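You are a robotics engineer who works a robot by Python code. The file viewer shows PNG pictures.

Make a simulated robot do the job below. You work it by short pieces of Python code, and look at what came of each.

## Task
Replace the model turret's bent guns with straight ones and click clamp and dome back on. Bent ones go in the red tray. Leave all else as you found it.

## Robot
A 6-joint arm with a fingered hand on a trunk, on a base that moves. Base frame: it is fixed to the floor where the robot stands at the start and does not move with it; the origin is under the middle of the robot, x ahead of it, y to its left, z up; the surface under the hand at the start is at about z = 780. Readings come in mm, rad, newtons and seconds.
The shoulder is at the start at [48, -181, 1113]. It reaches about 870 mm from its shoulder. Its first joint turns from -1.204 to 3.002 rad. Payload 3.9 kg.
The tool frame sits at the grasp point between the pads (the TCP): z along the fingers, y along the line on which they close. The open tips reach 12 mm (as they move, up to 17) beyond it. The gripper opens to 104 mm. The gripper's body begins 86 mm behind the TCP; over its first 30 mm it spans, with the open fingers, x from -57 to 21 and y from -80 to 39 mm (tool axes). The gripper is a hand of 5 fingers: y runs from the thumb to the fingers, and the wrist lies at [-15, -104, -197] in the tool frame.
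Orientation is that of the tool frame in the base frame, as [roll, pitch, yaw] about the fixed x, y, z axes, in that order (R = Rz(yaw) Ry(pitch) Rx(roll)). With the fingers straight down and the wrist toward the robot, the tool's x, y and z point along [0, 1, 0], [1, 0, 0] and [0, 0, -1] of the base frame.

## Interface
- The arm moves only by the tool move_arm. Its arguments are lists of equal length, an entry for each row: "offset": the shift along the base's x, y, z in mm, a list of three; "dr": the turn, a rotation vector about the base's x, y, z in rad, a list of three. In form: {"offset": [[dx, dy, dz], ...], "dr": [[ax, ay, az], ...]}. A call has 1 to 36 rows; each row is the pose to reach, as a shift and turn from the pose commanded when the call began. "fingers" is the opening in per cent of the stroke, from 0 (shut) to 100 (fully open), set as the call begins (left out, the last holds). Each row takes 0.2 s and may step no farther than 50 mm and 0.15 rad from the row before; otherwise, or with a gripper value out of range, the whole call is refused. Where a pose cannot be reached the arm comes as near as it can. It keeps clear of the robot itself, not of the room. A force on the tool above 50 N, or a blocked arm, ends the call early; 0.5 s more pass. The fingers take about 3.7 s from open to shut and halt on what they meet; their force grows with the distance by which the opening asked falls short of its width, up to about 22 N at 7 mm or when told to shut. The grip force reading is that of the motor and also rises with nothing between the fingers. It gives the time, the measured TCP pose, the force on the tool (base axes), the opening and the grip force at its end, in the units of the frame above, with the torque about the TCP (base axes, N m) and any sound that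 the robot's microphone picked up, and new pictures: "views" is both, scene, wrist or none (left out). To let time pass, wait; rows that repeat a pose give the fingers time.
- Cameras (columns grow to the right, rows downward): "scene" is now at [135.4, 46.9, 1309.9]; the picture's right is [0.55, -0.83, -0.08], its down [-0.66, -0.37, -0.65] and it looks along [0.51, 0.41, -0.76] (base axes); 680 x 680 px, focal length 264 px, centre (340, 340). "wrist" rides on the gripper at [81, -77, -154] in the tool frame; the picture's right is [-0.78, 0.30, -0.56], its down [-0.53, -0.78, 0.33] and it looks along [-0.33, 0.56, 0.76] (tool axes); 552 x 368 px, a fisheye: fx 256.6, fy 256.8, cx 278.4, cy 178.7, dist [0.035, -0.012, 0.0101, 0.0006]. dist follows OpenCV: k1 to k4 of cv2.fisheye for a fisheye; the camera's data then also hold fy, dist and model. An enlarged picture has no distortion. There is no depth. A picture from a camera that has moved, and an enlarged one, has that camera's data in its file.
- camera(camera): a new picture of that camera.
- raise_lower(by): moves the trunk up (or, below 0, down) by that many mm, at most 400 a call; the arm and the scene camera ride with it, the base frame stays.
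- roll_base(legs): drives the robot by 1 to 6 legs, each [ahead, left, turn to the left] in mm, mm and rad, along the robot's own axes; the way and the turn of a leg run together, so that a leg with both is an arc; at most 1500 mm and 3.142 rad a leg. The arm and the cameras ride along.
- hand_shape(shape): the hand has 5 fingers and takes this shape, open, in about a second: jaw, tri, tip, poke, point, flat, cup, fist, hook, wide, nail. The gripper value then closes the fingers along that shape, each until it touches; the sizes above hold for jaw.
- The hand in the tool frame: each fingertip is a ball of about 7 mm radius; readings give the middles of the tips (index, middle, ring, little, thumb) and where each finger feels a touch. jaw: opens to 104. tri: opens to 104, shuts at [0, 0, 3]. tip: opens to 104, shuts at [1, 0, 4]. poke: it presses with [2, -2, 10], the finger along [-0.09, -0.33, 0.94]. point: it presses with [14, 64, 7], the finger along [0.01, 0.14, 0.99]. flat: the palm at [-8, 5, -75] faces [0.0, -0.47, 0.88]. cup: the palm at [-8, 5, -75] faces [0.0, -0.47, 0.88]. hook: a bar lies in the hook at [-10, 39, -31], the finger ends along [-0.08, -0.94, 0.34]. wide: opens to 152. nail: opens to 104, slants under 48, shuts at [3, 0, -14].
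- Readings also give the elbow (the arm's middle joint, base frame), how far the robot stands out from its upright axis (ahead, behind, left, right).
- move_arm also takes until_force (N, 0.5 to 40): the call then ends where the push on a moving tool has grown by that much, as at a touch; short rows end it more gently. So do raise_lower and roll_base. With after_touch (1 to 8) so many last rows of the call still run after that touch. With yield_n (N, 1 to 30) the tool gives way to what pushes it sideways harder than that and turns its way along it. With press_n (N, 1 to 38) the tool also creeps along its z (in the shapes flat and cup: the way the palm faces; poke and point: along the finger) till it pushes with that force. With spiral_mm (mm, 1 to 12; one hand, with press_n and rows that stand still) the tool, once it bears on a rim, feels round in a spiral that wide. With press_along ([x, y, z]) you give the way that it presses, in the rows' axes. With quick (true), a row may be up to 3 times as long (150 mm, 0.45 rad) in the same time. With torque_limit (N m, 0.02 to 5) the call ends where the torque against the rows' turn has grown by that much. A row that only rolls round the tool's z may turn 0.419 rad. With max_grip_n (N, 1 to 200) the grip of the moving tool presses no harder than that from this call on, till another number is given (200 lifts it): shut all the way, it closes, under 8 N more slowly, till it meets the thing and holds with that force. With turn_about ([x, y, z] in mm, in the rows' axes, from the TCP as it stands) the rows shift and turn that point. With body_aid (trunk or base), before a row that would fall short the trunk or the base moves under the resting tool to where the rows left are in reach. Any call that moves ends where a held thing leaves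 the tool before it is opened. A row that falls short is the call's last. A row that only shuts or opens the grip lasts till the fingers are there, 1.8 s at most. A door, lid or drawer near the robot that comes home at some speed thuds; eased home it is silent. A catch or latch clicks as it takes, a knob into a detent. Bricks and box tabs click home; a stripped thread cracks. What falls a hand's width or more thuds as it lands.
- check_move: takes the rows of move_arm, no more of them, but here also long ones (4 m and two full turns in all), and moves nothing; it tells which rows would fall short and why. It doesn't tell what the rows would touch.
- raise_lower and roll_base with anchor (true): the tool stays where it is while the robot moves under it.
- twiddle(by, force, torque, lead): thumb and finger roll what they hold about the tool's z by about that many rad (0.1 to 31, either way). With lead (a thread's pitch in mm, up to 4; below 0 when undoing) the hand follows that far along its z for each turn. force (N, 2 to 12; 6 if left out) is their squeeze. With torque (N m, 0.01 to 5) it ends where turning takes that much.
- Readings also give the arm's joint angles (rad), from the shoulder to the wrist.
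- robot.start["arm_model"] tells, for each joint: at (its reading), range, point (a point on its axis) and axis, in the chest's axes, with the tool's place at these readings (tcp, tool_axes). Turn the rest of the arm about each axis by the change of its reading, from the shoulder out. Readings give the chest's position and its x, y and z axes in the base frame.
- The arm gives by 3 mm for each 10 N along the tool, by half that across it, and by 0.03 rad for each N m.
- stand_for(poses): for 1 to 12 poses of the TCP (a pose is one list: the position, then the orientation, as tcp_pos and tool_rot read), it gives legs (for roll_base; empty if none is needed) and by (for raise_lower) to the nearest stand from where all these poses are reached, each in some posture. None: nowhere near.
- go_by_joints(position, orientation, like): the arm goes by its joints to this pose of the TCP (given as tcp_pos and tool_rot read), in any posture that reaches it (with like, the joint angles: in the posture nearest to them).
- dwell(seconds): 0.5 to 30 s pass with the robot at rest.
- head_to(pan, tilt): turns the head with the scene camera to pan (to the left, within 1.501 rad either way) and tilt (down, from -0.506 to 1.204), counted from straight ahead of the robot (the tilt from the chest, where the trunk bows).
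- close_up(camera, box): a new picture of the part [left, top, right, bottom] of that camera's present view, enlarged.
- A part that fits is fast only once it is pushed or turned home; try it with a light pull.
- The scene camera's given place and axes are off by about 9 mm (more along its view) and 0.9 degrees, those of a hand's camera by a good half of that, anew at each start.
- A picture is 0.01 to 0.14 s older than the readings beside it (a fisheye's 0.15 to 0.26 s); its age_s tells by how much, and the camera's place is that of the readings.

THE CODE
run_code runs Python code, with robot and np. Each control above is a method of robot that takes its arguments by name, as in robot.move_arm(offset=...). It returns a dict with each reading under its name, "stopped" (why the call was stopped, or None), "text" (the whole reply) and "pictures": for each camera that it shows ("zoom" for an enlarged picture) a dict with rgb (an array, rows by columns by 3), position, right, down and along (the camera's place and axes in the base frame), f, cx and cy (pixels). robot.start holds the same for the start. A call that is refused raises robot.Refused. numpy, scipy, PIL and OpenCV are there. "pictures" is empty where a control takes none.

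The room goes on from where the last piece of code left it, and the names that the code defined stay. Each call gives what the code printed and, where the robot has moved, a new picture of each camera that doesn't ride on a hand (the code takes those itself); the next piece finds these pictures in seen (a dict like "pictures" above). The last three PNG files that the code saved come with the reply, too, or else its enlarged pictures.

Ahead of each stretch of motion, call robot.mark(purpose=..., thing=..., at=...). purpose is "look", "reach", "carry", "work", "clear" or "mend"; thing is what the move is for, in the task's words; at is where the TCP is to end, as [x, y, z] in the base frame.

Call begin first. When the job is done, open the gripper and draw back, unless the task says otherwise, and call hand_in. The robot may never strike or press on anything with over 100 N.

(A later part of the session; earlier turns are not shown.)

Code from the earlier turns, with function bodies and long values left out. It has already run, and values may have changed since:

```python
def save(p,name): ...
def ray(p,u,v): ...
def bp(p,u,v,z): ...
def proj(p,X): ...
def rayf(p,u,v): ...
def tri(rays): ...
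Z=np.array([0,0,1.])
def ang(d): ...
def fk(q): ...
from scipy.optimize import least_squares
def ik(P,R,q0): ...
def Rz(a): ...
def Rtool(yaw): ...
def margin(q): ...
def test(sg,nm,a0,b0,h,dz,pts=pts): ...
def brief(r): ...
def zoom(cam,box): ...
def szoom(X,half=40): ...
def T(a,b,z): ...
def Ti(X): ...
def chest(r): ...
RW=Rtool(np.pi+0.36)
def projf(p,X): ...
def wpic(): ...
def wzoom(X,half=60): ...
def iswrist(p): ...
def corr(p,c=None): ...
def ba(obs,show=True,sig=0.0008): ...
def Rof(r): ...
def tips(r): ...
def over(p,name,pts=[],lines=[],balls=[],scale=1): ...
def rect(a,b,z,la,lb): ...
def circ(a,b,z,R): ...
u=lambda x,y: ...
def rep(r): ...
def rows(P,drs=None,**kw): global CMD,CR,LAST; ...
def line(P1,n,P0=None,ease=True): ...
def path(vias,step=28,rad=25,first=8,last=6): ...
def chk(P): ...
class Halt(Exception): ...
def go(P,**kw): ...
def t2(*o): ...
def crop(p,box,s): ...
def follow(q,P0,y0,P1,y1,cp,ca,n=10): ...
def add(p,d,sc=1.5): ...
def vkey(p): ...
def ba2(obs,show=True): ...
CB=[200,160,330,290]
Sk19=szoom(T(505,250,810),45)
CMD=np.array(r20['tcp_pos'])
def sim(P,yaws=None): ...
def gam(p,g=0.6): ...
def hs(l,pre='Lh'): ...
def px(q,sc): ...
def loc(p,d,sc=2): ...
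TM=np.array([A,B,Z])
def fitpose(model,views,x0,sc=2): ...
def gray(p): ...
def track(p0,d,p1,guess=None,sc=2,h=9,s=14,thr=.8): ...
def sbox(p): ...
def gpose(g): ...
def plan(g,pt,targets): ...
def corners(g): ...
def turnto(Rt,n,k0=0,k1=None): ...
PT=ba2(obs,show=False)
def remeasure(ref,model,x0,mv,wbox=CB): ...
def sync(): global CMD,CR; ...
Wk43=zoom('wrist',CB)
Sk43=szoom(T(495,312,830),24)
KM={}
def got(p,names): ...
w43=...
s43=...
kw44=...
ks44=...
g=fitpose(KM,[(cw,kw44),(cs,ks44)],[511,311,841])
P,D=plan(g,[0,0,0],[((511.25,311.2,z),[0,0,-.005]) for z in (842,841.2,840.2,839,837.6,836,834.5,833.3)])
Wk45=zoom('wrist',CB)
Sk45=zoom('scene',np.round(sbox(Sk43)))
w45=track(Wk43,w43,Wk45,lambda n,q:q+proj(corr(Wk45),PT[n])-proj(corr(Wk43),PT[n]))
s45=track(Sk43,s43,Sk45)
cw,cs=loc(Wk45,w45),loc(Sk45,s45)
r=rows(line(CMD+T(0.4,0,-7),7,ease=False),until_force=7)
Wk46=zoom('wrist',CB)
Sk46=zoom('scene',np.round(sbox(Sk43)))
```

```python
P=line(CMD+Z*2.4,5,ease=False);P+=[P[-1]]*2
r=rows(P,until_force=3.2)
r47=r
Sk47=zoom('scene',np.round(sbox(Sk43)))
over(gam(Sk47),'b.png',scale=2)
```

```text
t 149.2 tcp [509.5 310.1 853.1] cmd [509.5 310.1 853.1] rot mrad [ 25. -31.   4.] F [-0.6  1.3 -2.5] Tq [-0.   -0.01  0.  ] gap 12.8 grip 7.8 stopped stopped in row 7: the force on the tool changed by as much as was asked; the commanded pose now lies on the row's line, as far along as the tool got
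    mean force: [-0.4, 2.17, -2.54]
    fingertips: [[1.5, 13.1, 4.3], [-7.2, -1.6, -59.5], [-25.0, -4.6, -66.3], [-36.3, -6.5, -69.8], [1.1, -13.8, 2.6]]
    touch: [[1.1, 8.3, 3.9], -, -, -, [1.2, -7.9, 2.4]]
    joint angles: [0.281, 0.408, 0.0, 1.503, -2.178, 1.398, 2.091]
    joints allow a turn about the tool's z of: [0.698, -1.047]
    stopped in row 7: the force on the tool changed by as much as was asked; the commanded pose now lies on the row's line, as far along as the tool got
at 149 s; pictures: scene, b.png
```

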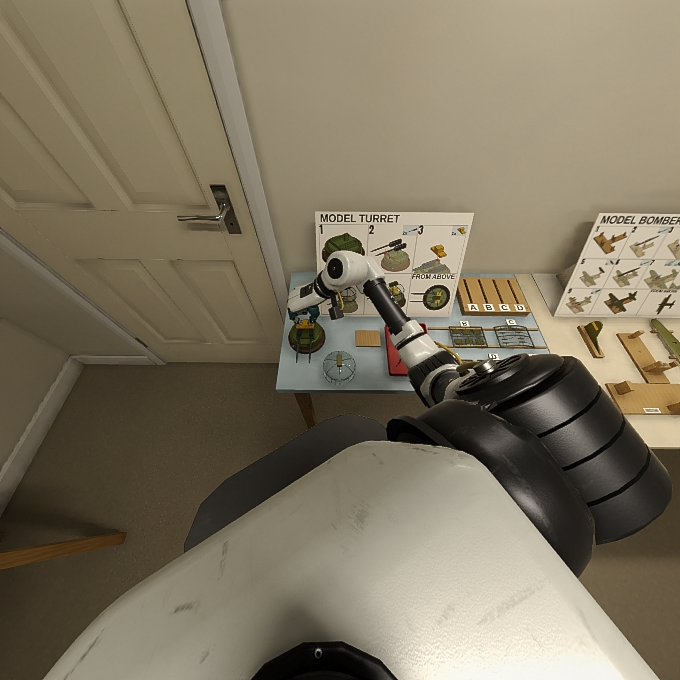

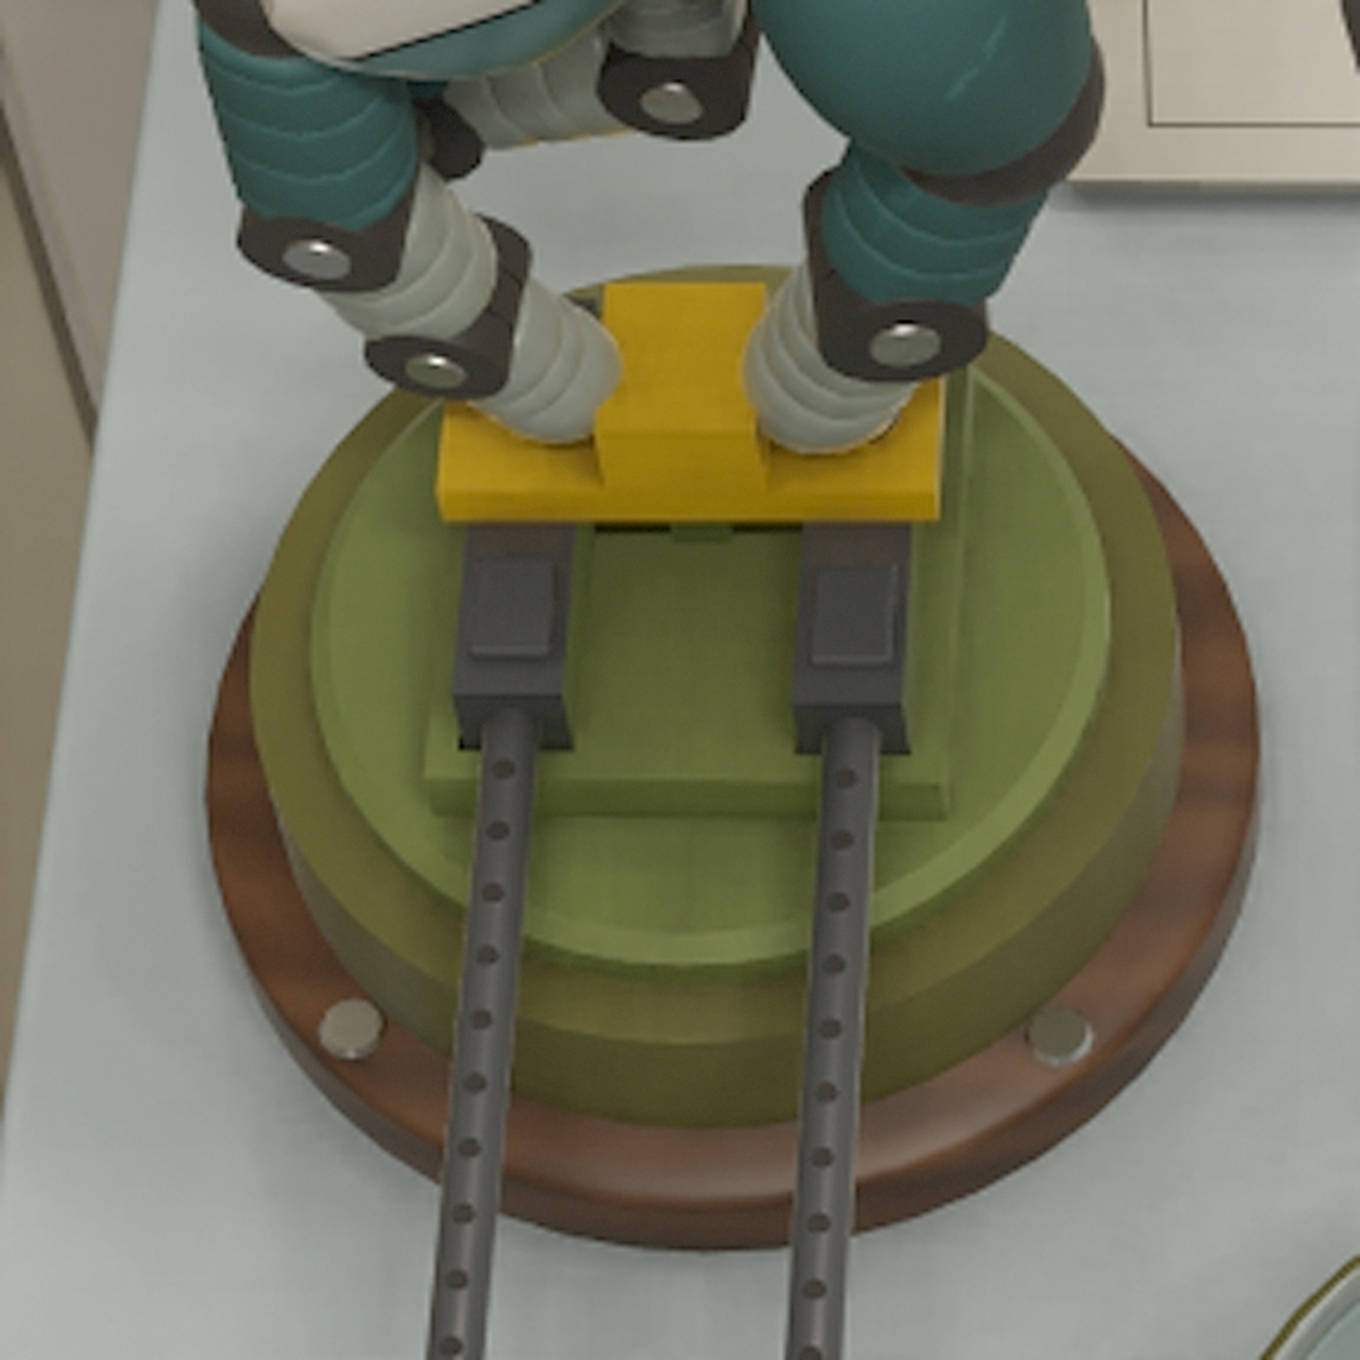

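```python
c=corr(Sk19);k=np.array([Ti(bp(c,*u(*q),844.3)) for q in [(615,729),(675,728),(681,850),(619,852)]]);DK=k.mean(0);dy=ang(k[0]+k[1]-k[2]-k[3]);print(k,DK,dy)
sync()
robot.mark(purpose='clear',thing='clamp',at=list(CMD+Z*20))
r=go([CMD],fingers=29)
robot.mark(purpose='reach',thing='dome',at=list(T(DK[0],DK[1],845)))
P=path([CMD+Z*32,T(DK[0],DK[1],885),T(DK[0],DK[1],862)],rad=16,last=5);P+=[P[-1]]
r=go(P,drs=turnto(Rz(dy)@RW,len(P),2,len(P)-4))
r48=r
DB=[185,150,345,310]
Wk48=zoom('wrist',DB);Sk48=szoom(T(390,212,815),30);St48=szoom(T(490,312,825),24)
L=[rect(DK[0],DK[1],844.3,32,14)]
over(Wk48,'a.png',balls=tips(r)[[0,4]],lines=L,scale=2)
over(Sk48,'b.png',balls=tips(r)[[0,4]],lines=L,scale=2);over(gam(St48),'c.png',scale=2)
```

```text
[[413.601 220.463 844.3  ]
 [414.107 206.408 844.3  ]
 [382.59  204.787 844.3  ]
 [381.849 218.972 844.3  ]] [398.037 212.658 844.3  ] 0.04914794948402019
t 150.5 tcp [508.7 310.6 852.7] cmd [509.5 310.1 853.1] rot mrad [ 25. -31.   4.] F [-0.5  0.7 -0.6] Tq [-0.   -0.03 -0.03] gap 30.6 grip 0.0 stopped None
    mean force: [-0.36, 0.19, -0.69]
    fingertips: [[0.7, 21.3, 4.1], [-8.6, -3.4, -49.4], [-24.9, -7.1, -57.3], [-36.1, -9.9, -62.9], [-0.3, -23.3, 3.0]]
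    joint angles: [0.279, 0.408, 0.0, 1.504, -2.18, 1.398, 2.093]
    joints allow a turn about the tool's z of: [0.698, -1.047]
t 153.3 tcp [396.8 211.6 862.1] cmd [398.  212.7 862. ] rot mrad [ 1. -5. 46.] F [ 0.8 -0.3  0. ] Tq [-0.01  0.05  0.01] gap 30.7 grip 0.1 stopped None
    fingertips: [[0.7, 21.3, 4.1], [-9.1, -4.2, -47.9], [-24.6, -6.9, -55.3], [-35.8, -8.7, -62.2], [-0.3, -23.3, 3.0]]
    joint angles: [-0.169, 0.773, 0.0, 1.934, -1.902, 1.206, 2.257]
    joints allow a turn about the tool's z of: [0.524, -0.873]
at 153 s; pictures: scene, a.png, b.png, c.png
```

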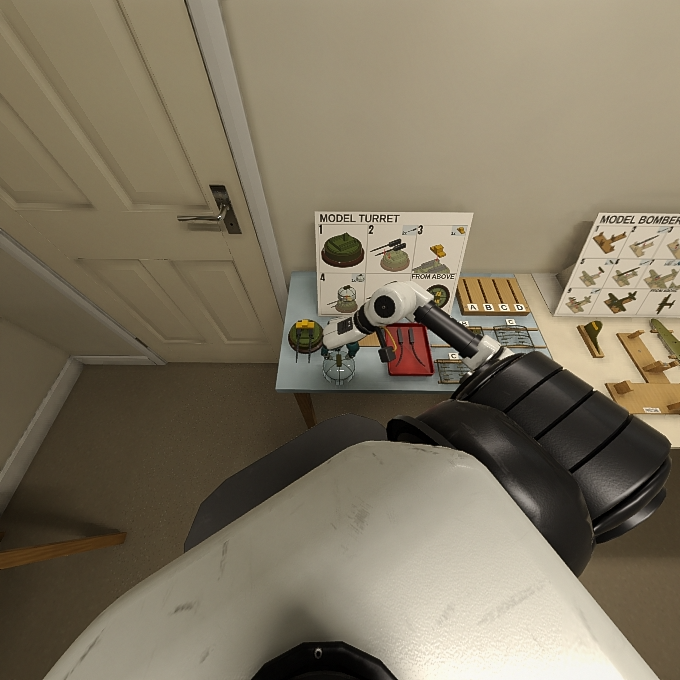

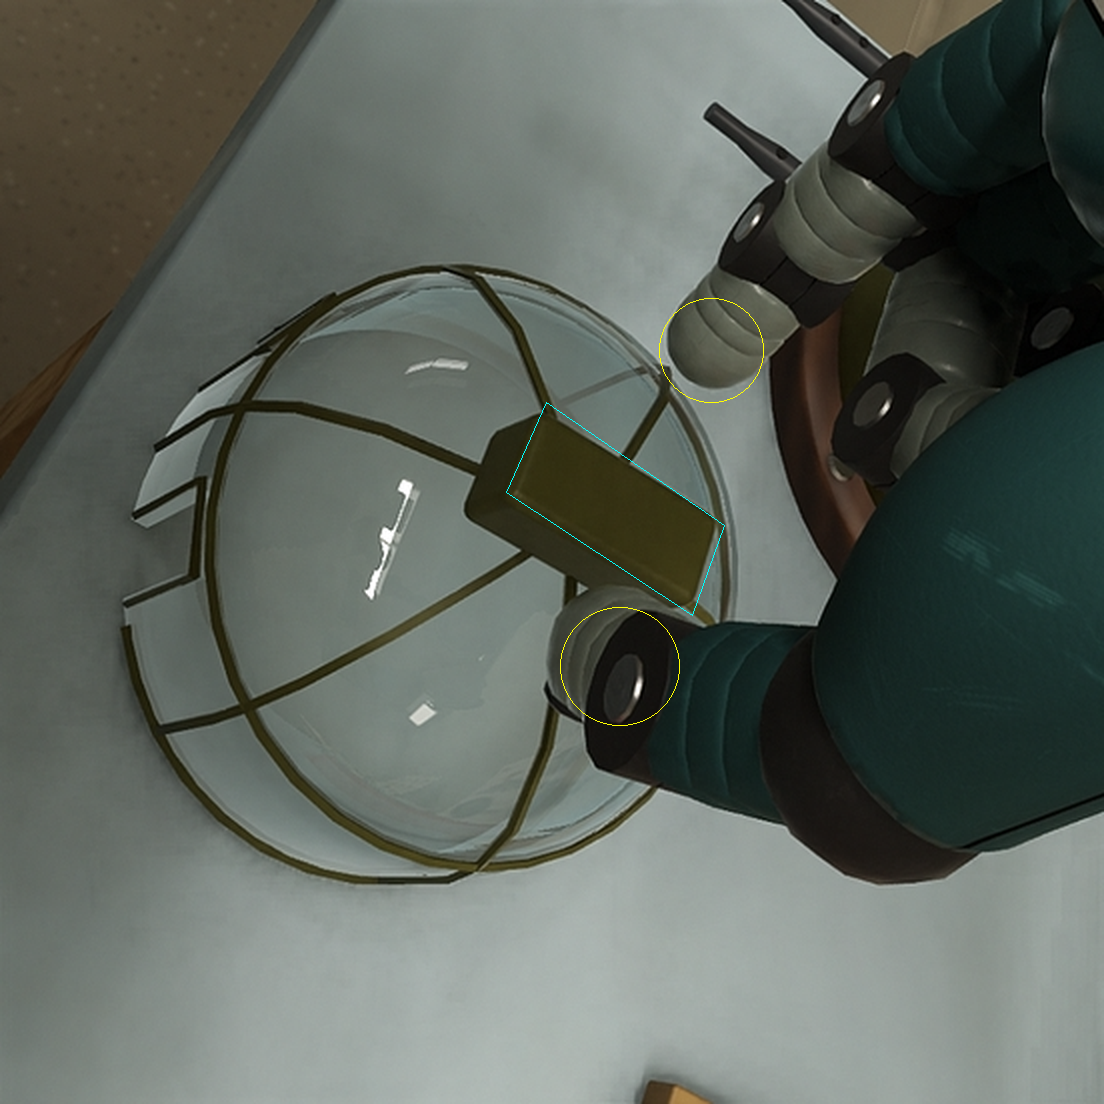

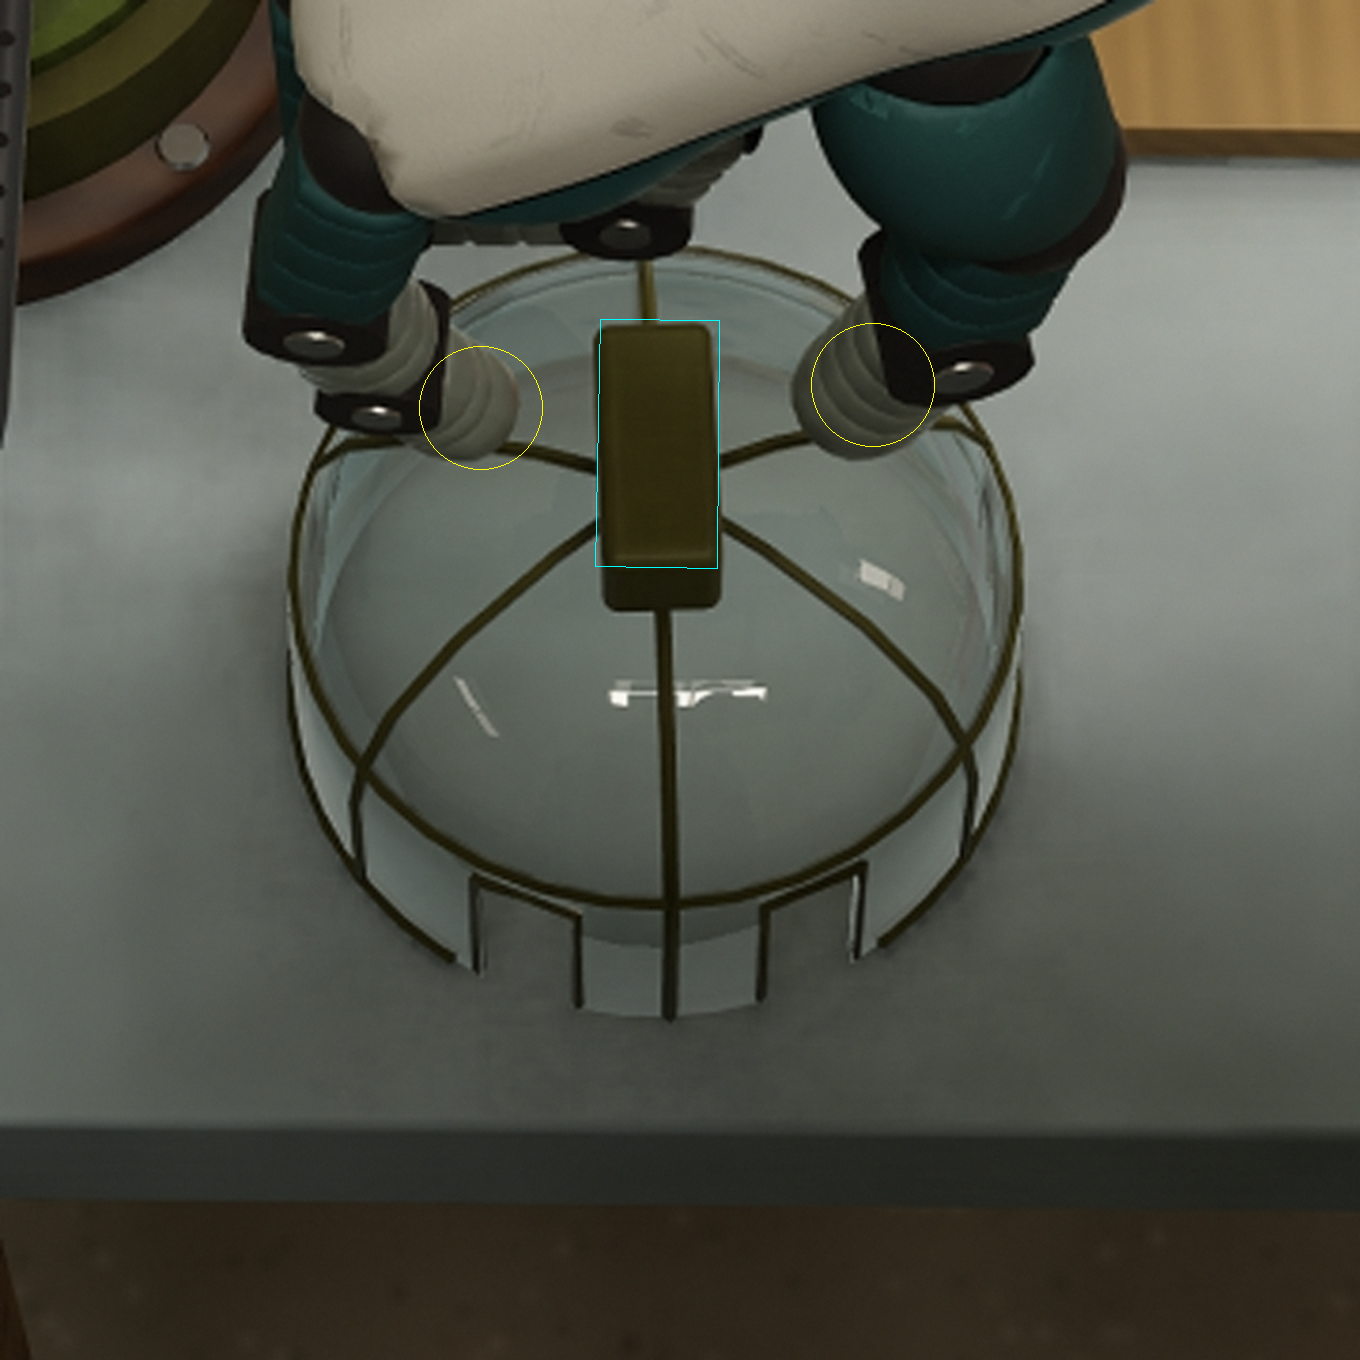

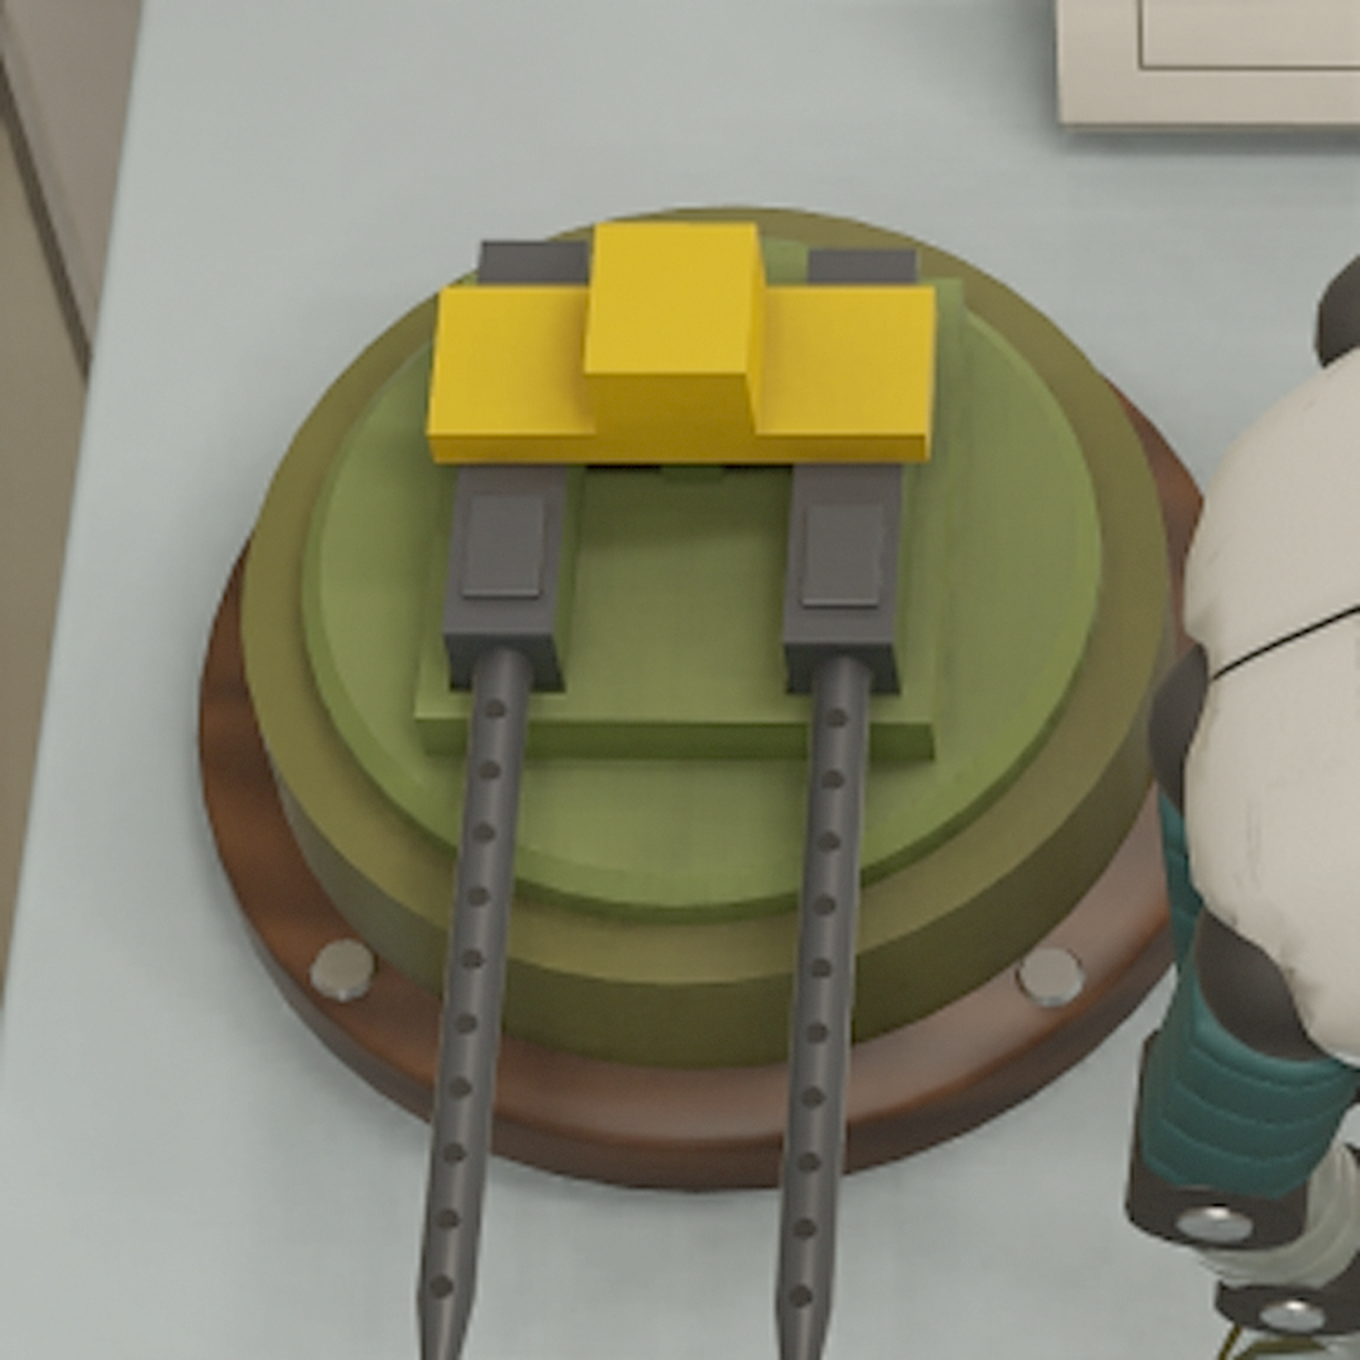

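```python
r=go(line(CMD+T(1.5,0.2,-17.2),4),until_force=3)
r=go([CMD]*2,fingers=0,max_grip_n=8)
r49=r
Wk49=zoom('wrist',DB);Sk49=szoom(T(390,212,815),30)
over(Wk49,'a.png',scale=2)
over(Sk49,'b.png',scale=2)
```

```text
t 154.6 tcp [397.8 213.  846.4] cmd [399.5 212.9 844.8] rot mrad [ 1. -5. 46.] F [ 0.1 -0.5  0.5] Tq [-0.   -0.03  0.01] gap 30.7 grip 0.0 stopped None
    fingertips: [[0.7, 21.3, 4.1], [-9.1, -4.2, -47.9], [-24.6, -6.9, -55.3], [-35.8, -8.7, -62.2], [-0.3, -23.3, 3.0]]
    joint angles: [-0.175, 0.73, 0.0, 1.892, -1.927, 1.201, 2.206]
    joints allow a turn about the tool's z of: [0.524, -0.873]
t 156.7 tcp [398.7 212.8 846.8] cmd [399.5 212.9 844.8] rot mrad [ 3. -5. 46.] F [0.5 0.  1. ] Tq [0.08 0.01 0.03] gap 5.5 grip 7.7 stopped None
    mean force: [0.05, -0.09, 1.22]
    fingertips: [[0.8, 10.2, 5.8], [-8.8, -3.0, -55.2], [-24.0, -6.7, -63.0], [-35.8, -7.1, -67.6], [0.5, -13.9, 2.6]]
    touch: [[1.3, 11.6, 10.9], -, -, -, [0.0, -9.0, 3.4]]
    joint angles: [-0.175, 0.731, 0.0, 1.894, -1.923, 1.199, 2.206]
    joints allow a turn about the tool's z of: [0.524, -0.873]
at 157 s; pictures: scene, a.png, b.png
```

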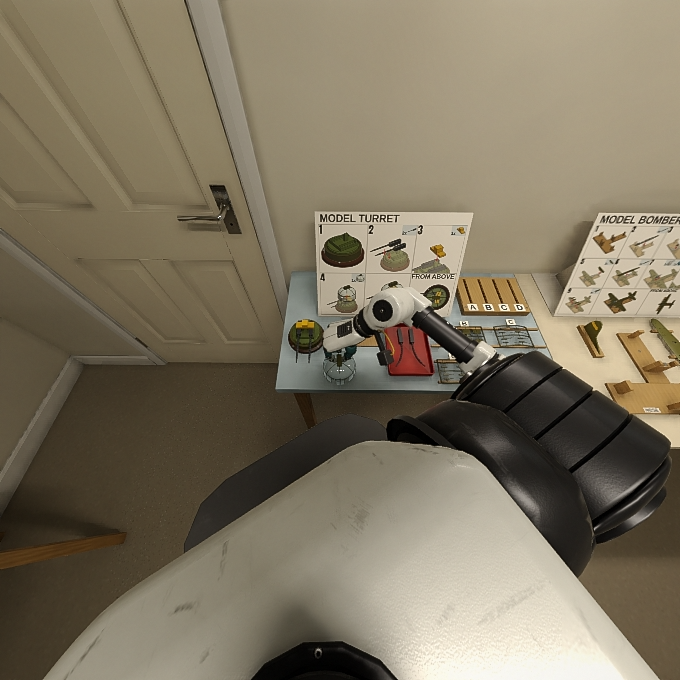

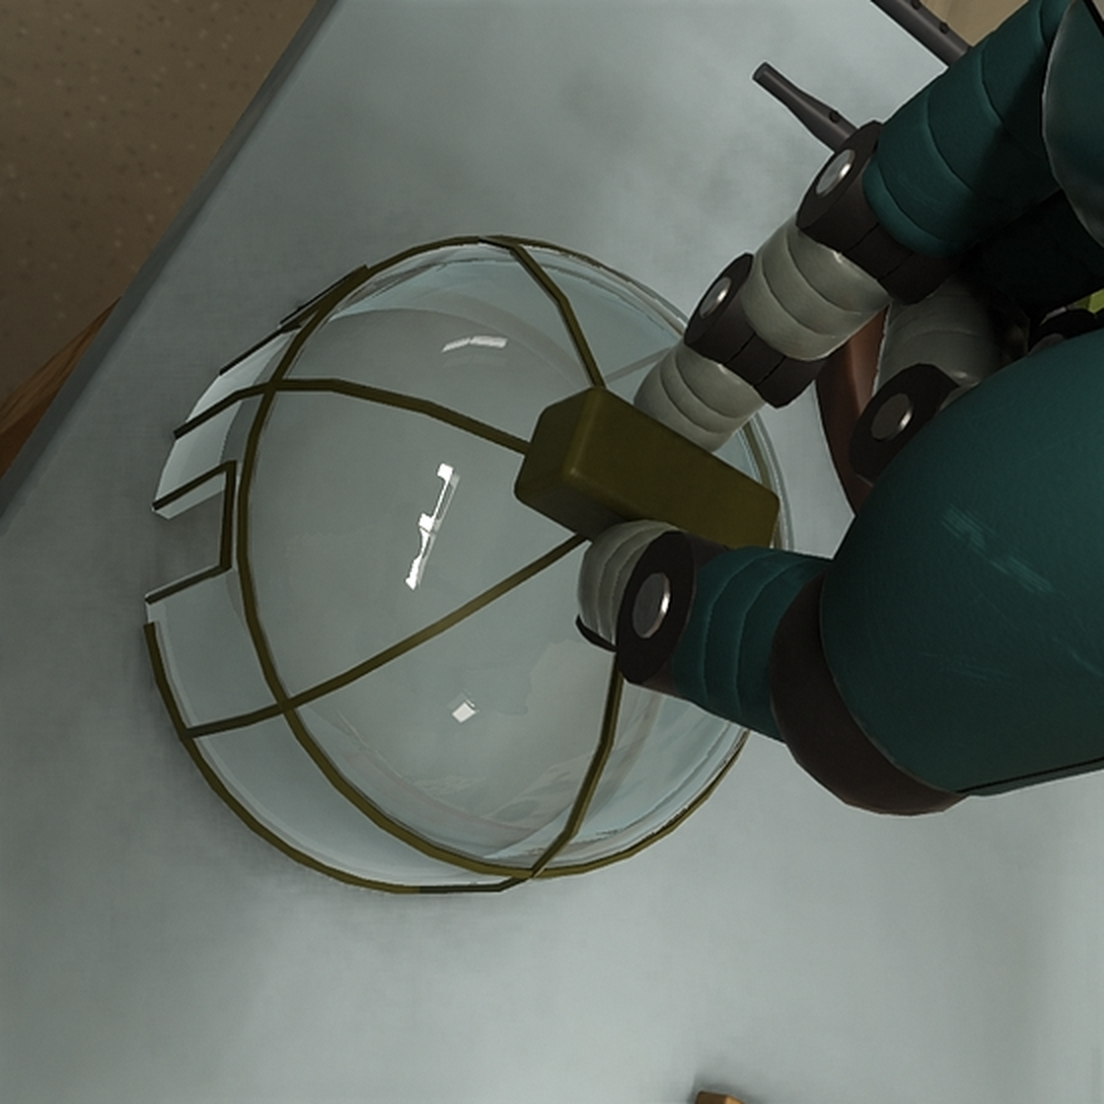

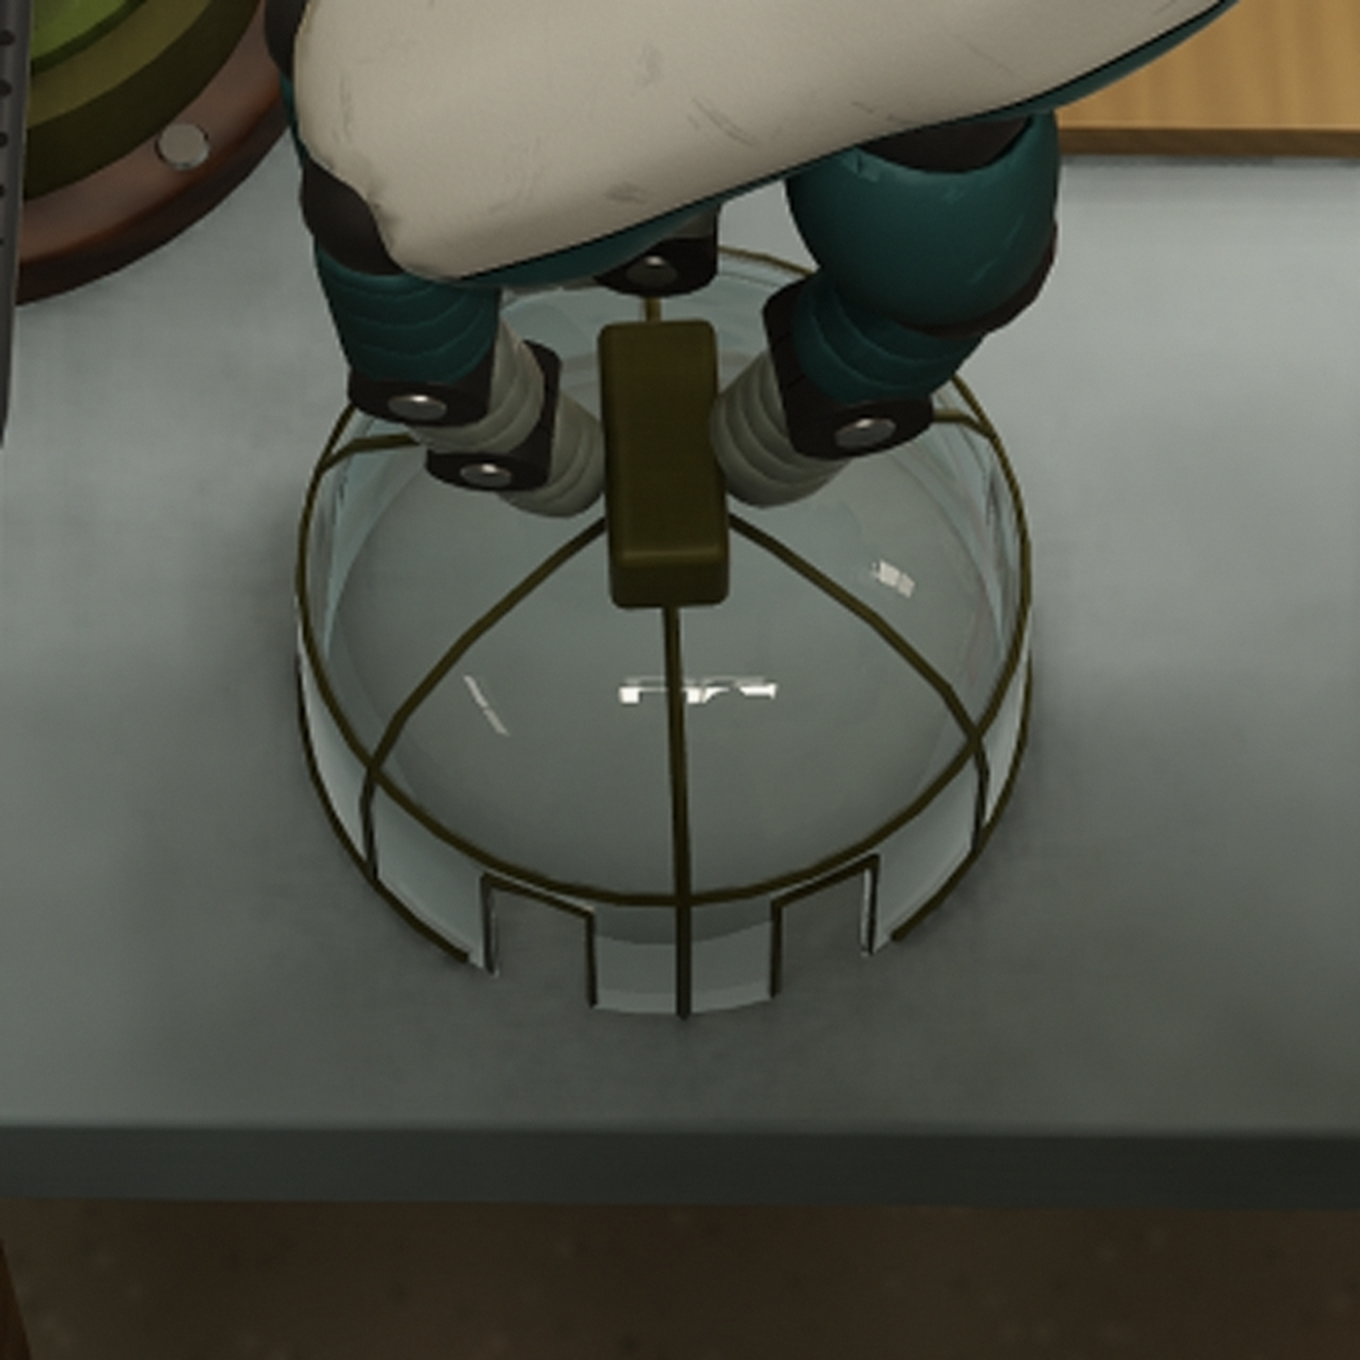

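```python
dw48=dict(F=(240,407),R=(248,707),Fb=(155,448),Rb=(162,730),sRi=(203,481),sRib=(133,517),sRo=(195,577),sRob=(124,604),RB=(483,866))
ds48=dict(F=(671,905),R=(966,746),L=(362,772),Fb=(669,1021),Rb=(964,854),Lb=(362,878),sRi=(765,909),sRib=(760,1000),sRo=(863,864),sRob=(857,958),sLi=(577,916),sLib=(578,1008),sLo=(474,878),sLob=(475,970))
def dmodel(v):
    R,h1,a1,ai,ao,h2,hb,R2=v;pol=lambda a,z,R=R:[-R*np.cos(a),R*np.sin(a),z]
    m=dict(F=pol(0,h1),Fb=pol(0,0),RB=pol(-(np.pi-a1),h1))
    for s,n in ((1,'L'),(-1,'R')):
        m[n]=pol(s*a1,h1);m[n+'b']=pol(s*a1,hb)
        m['s'+n+'i']=pol(s*ai,h2,R2);m['s'+n+'ib']=pol(s*ai,0,R2);m['s'+n+'o']=pol(s*ao,h2,R2);m['s'+n+'ob']=pol(s*ao,0,R2)
    return m
def f(x):
    m=dmodel(x[:8]);o=[]
    for p,d,sh in ((Wk48,dw48,x[11:14]),(Sk48,ds48,np.zeros(3))):
        o.append((proj(corr(p),(np.array([m[n] for n in d])@Rz(x[10]).T+[x[8],x[9],780.7]+sh)@TM)-px(list(d.values()),2)).ravel())
    return np.concatenate(o)
s=least_squares(f,[44.3,29.5,.94,.25,.55,25,1,44.3,398,212,.05,0,0,0]);print(s.x,np.sqrt(np.mean(s.fun**2)));DM=dmodel(s.x[:8])
robot.mark(purpose='carry',thing='dome',at=list(T(504,312,876)))
r=go(line(CMD+Z*11,4)+[CMD+Z*11])
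r50=r
Wk50=zoom('wrist',DB);Sk50=szoom(T(390,212,815),30)
over(Wk50,'a.png',scale=2)
over(Sk50,'b.png',scale=2)
```

```text
[ 42.102  31.157   1.04    0.264   0.577  29.502  -2.042  42.046 394.373
 211.966   0.039   0.913   0.174  -4.064] 2.7953144173694855
t 157.9 tcp [399.5 213.6 855.3] cmd [399.5 212.9 855.8] rot mrad [-1. -5. 46.] F [ 0.2  0.2 -0.3] Tq [-0.02  0.02 -0.02] gap 5.5 grip 7.5 stopped None
    fingertips: [[0.8, 10.2, 5.8], [-8.3, -2.5, -58.5], [-25.3, -5.3, -66.1], [-37.3, -6.6, -70.5], [0.5, -13.9, 2.6]]
    touch: [[0.8, 12.6, 10.6], -, -, -, [-0.1, -9.5, 5.2]]
    joint angles: [-0.162, 0.75, 0.0, 1.913, -1.915, 1.211, 2.236]
    joints allow a turn about the tool's z of: [0.524, -0.873]
at 158 s; pictures: scene, a.png, b.png
```

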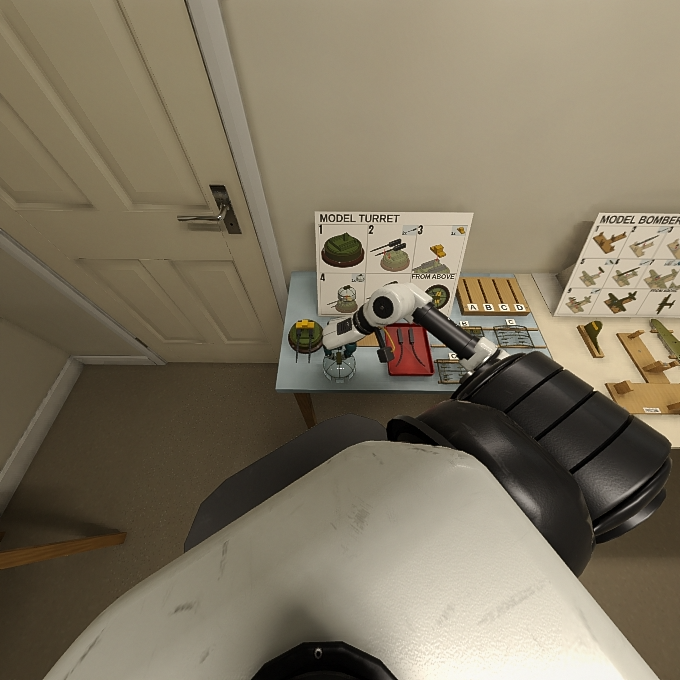

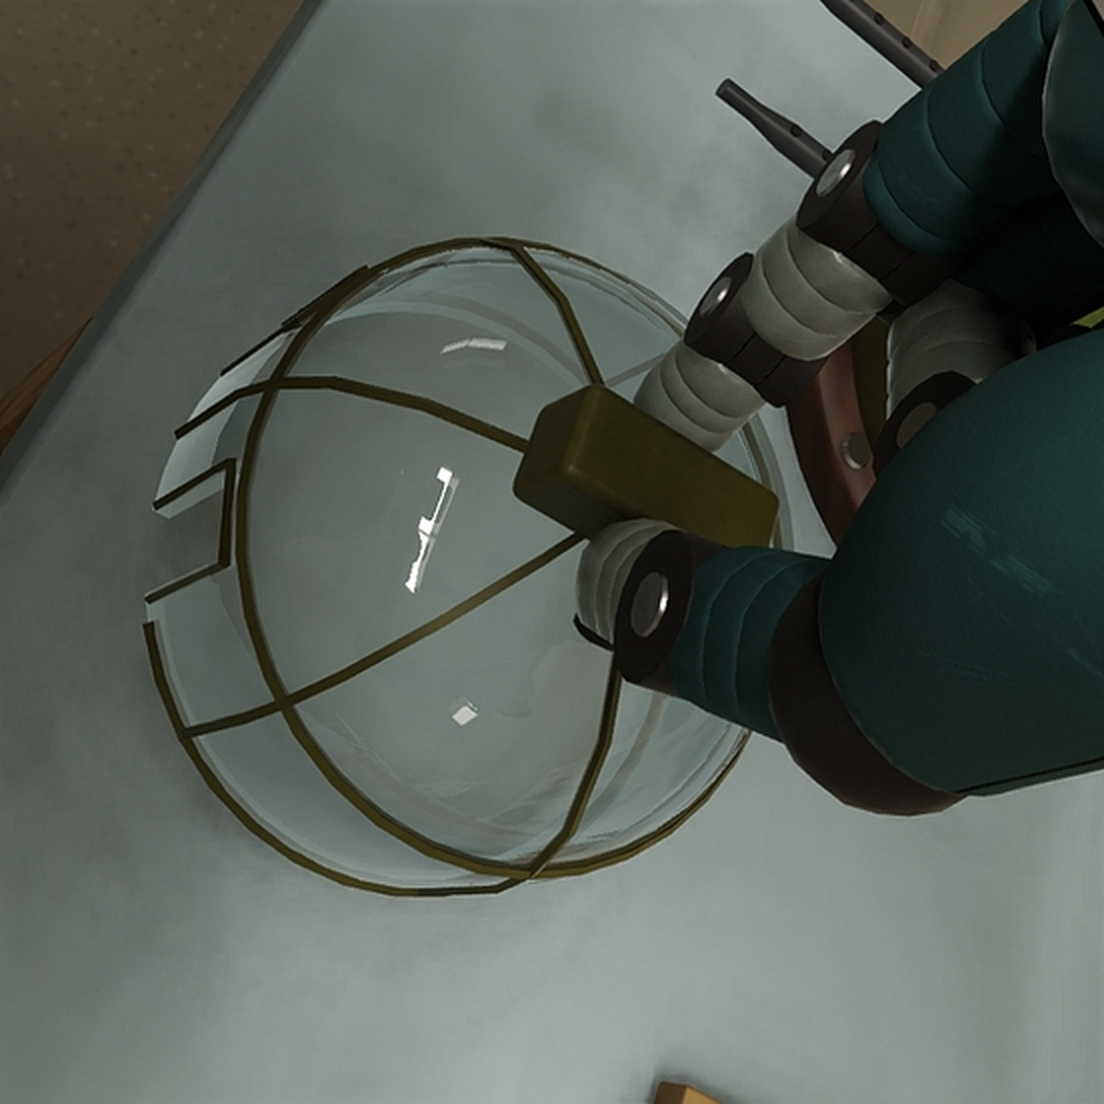

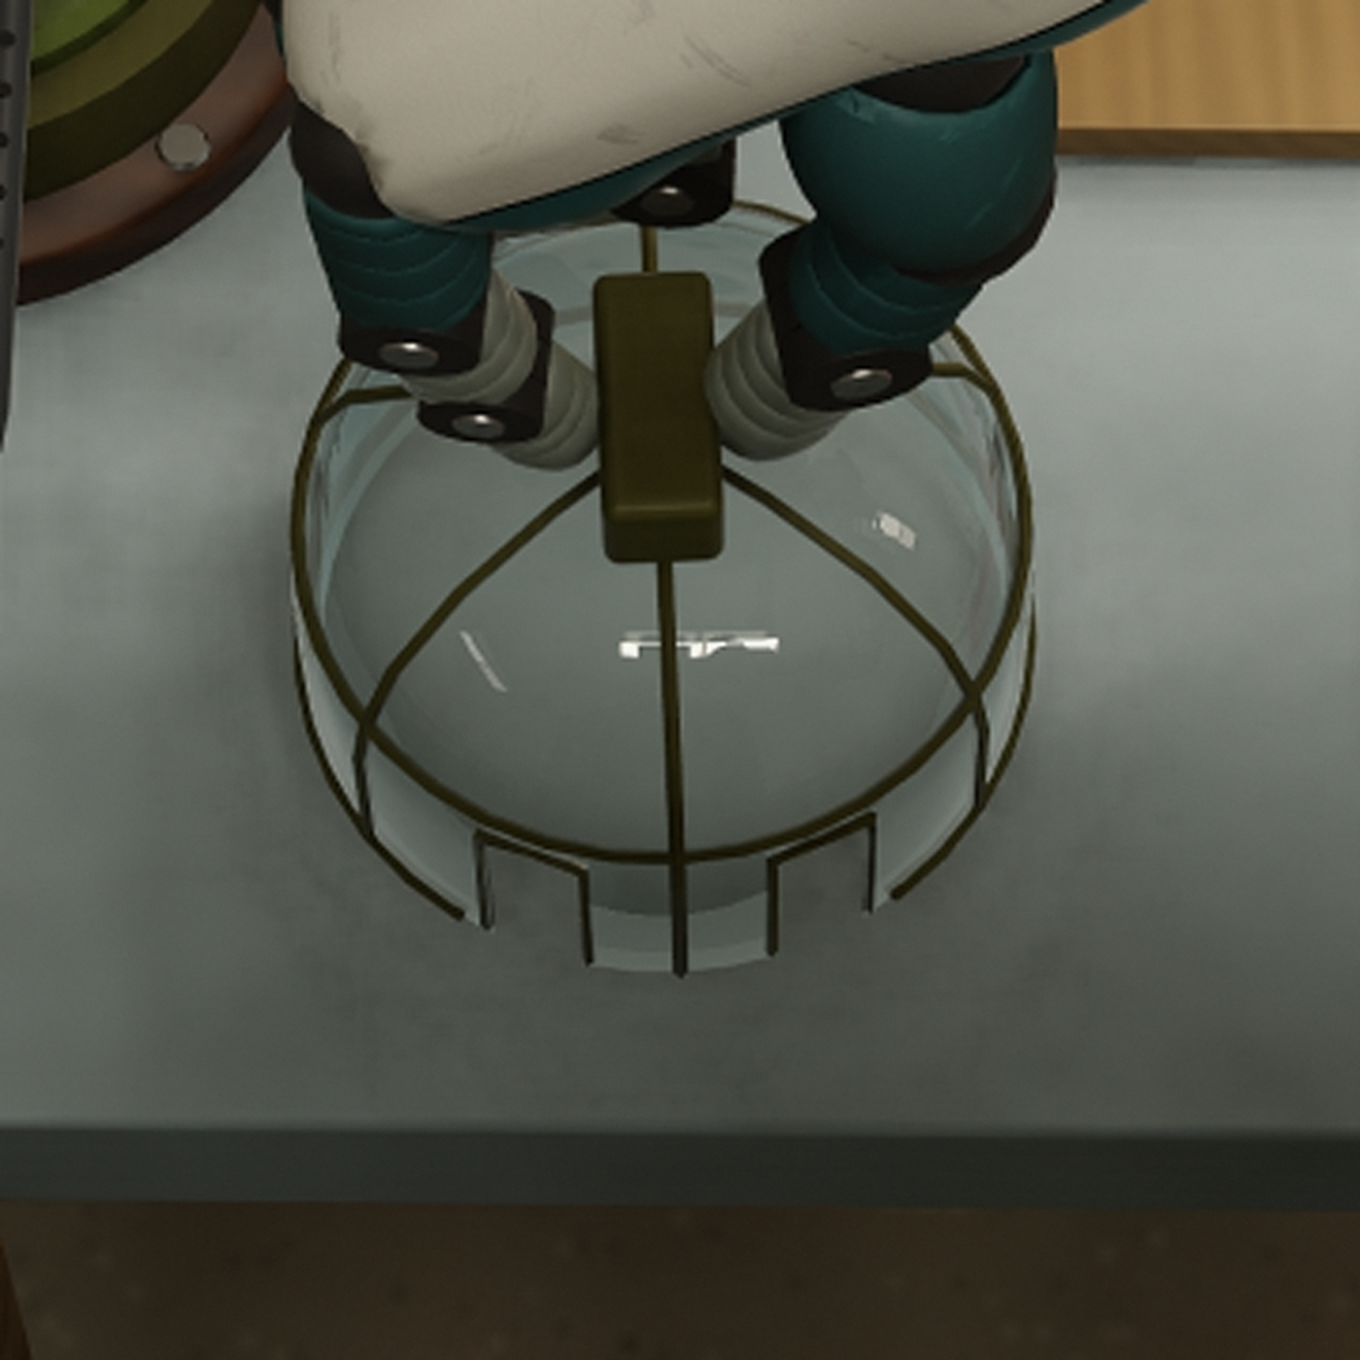

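```python
def dmodel(v):
    R,h1,a1,ai,ao,h2,hb,R2=v;pol=lambda a,z,R=R2:[-R*np.cos(a),R*np.sin(a),z]
    m=dict(F=pol(0,h1,R),Fb=pol(0,0),RB=pol(-(np.pi-a1),h1,R))
    for s,n in ((1,'L'),(-1,'R')):
        m[n]=pol(s*a1,h1,R);m[n+'b']=pol(s*a1,hb)
        m['s'+n+'i']=pol(s*ai,h2);m['s'+n+'ib']=pol(s*ai,0);m['s'+n+'o']=pol(s*ao,h2);m['s'+n+'ob']=pol(s*ao,0)
    return m
s=least_squares(f,[44.3,29.5,.94,.25,.55,25,1,44.3,398,212,.05,0,0,0]);print(s.x,np.sqrt(np.mean(s.fun**2)));DM=dmodel(s.x[:8])
P=path([T(399.5,213,934),T(504.5,311.5,934),T(504.5,311.5,905)],rad=20,step=21,first=7,last=4);P+=[P[-1]]*2
r=go(P,drs=[[0,0,-0.055*np.clip((i-2)/6,0,1)] for i in range(len(P))])
r51=r
Wk51=zoom('wrist',DB);Sk51=szoom(T(485,312,840),30)
over(gam(Wk51,.75),'a.png',scale=2)
over(gam(Sk51,.75),'b.png',scale=2)
```

```text
[ 41.721  29.047   1.034   0.261   0.568  29.55   -2.47   42.874 395.203
 211.999   0.04    0.554   0.077  -3.023] 2.643542205488571
t 161.2 tcp [505.3 311.1 905.3] cmd [504.5 311.5 905. ] rot mrad [-4. -0. -3.] F [-0.1  0.3 -0.2] Tq [ 0.04 -0.01 -0.03] gap 5.5 grip 8.1 stopped None
    mean force: [0.32, -0.02, -0.42]
    fingertips: [[0.8, 10.2, 5.8], [-8.3, -2.5, -58.5], [-25.3, -5.3, -66.1], [-37.3, -6.6, -70.5], [0.5, -13.9, 2.6]]
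    touch: [[1.2, 12.2, 10.5], -, -, -, [0.6, -9.8, 5.1]]
    joint angles: [0.353, 0.429, 0.0, 1.593, -2.182, 1.546, 2.229]
    joints allow a turn about the tool's z of: [0.698, -0.873]
at 161 s; pictures: scene, a.png, b.png
```

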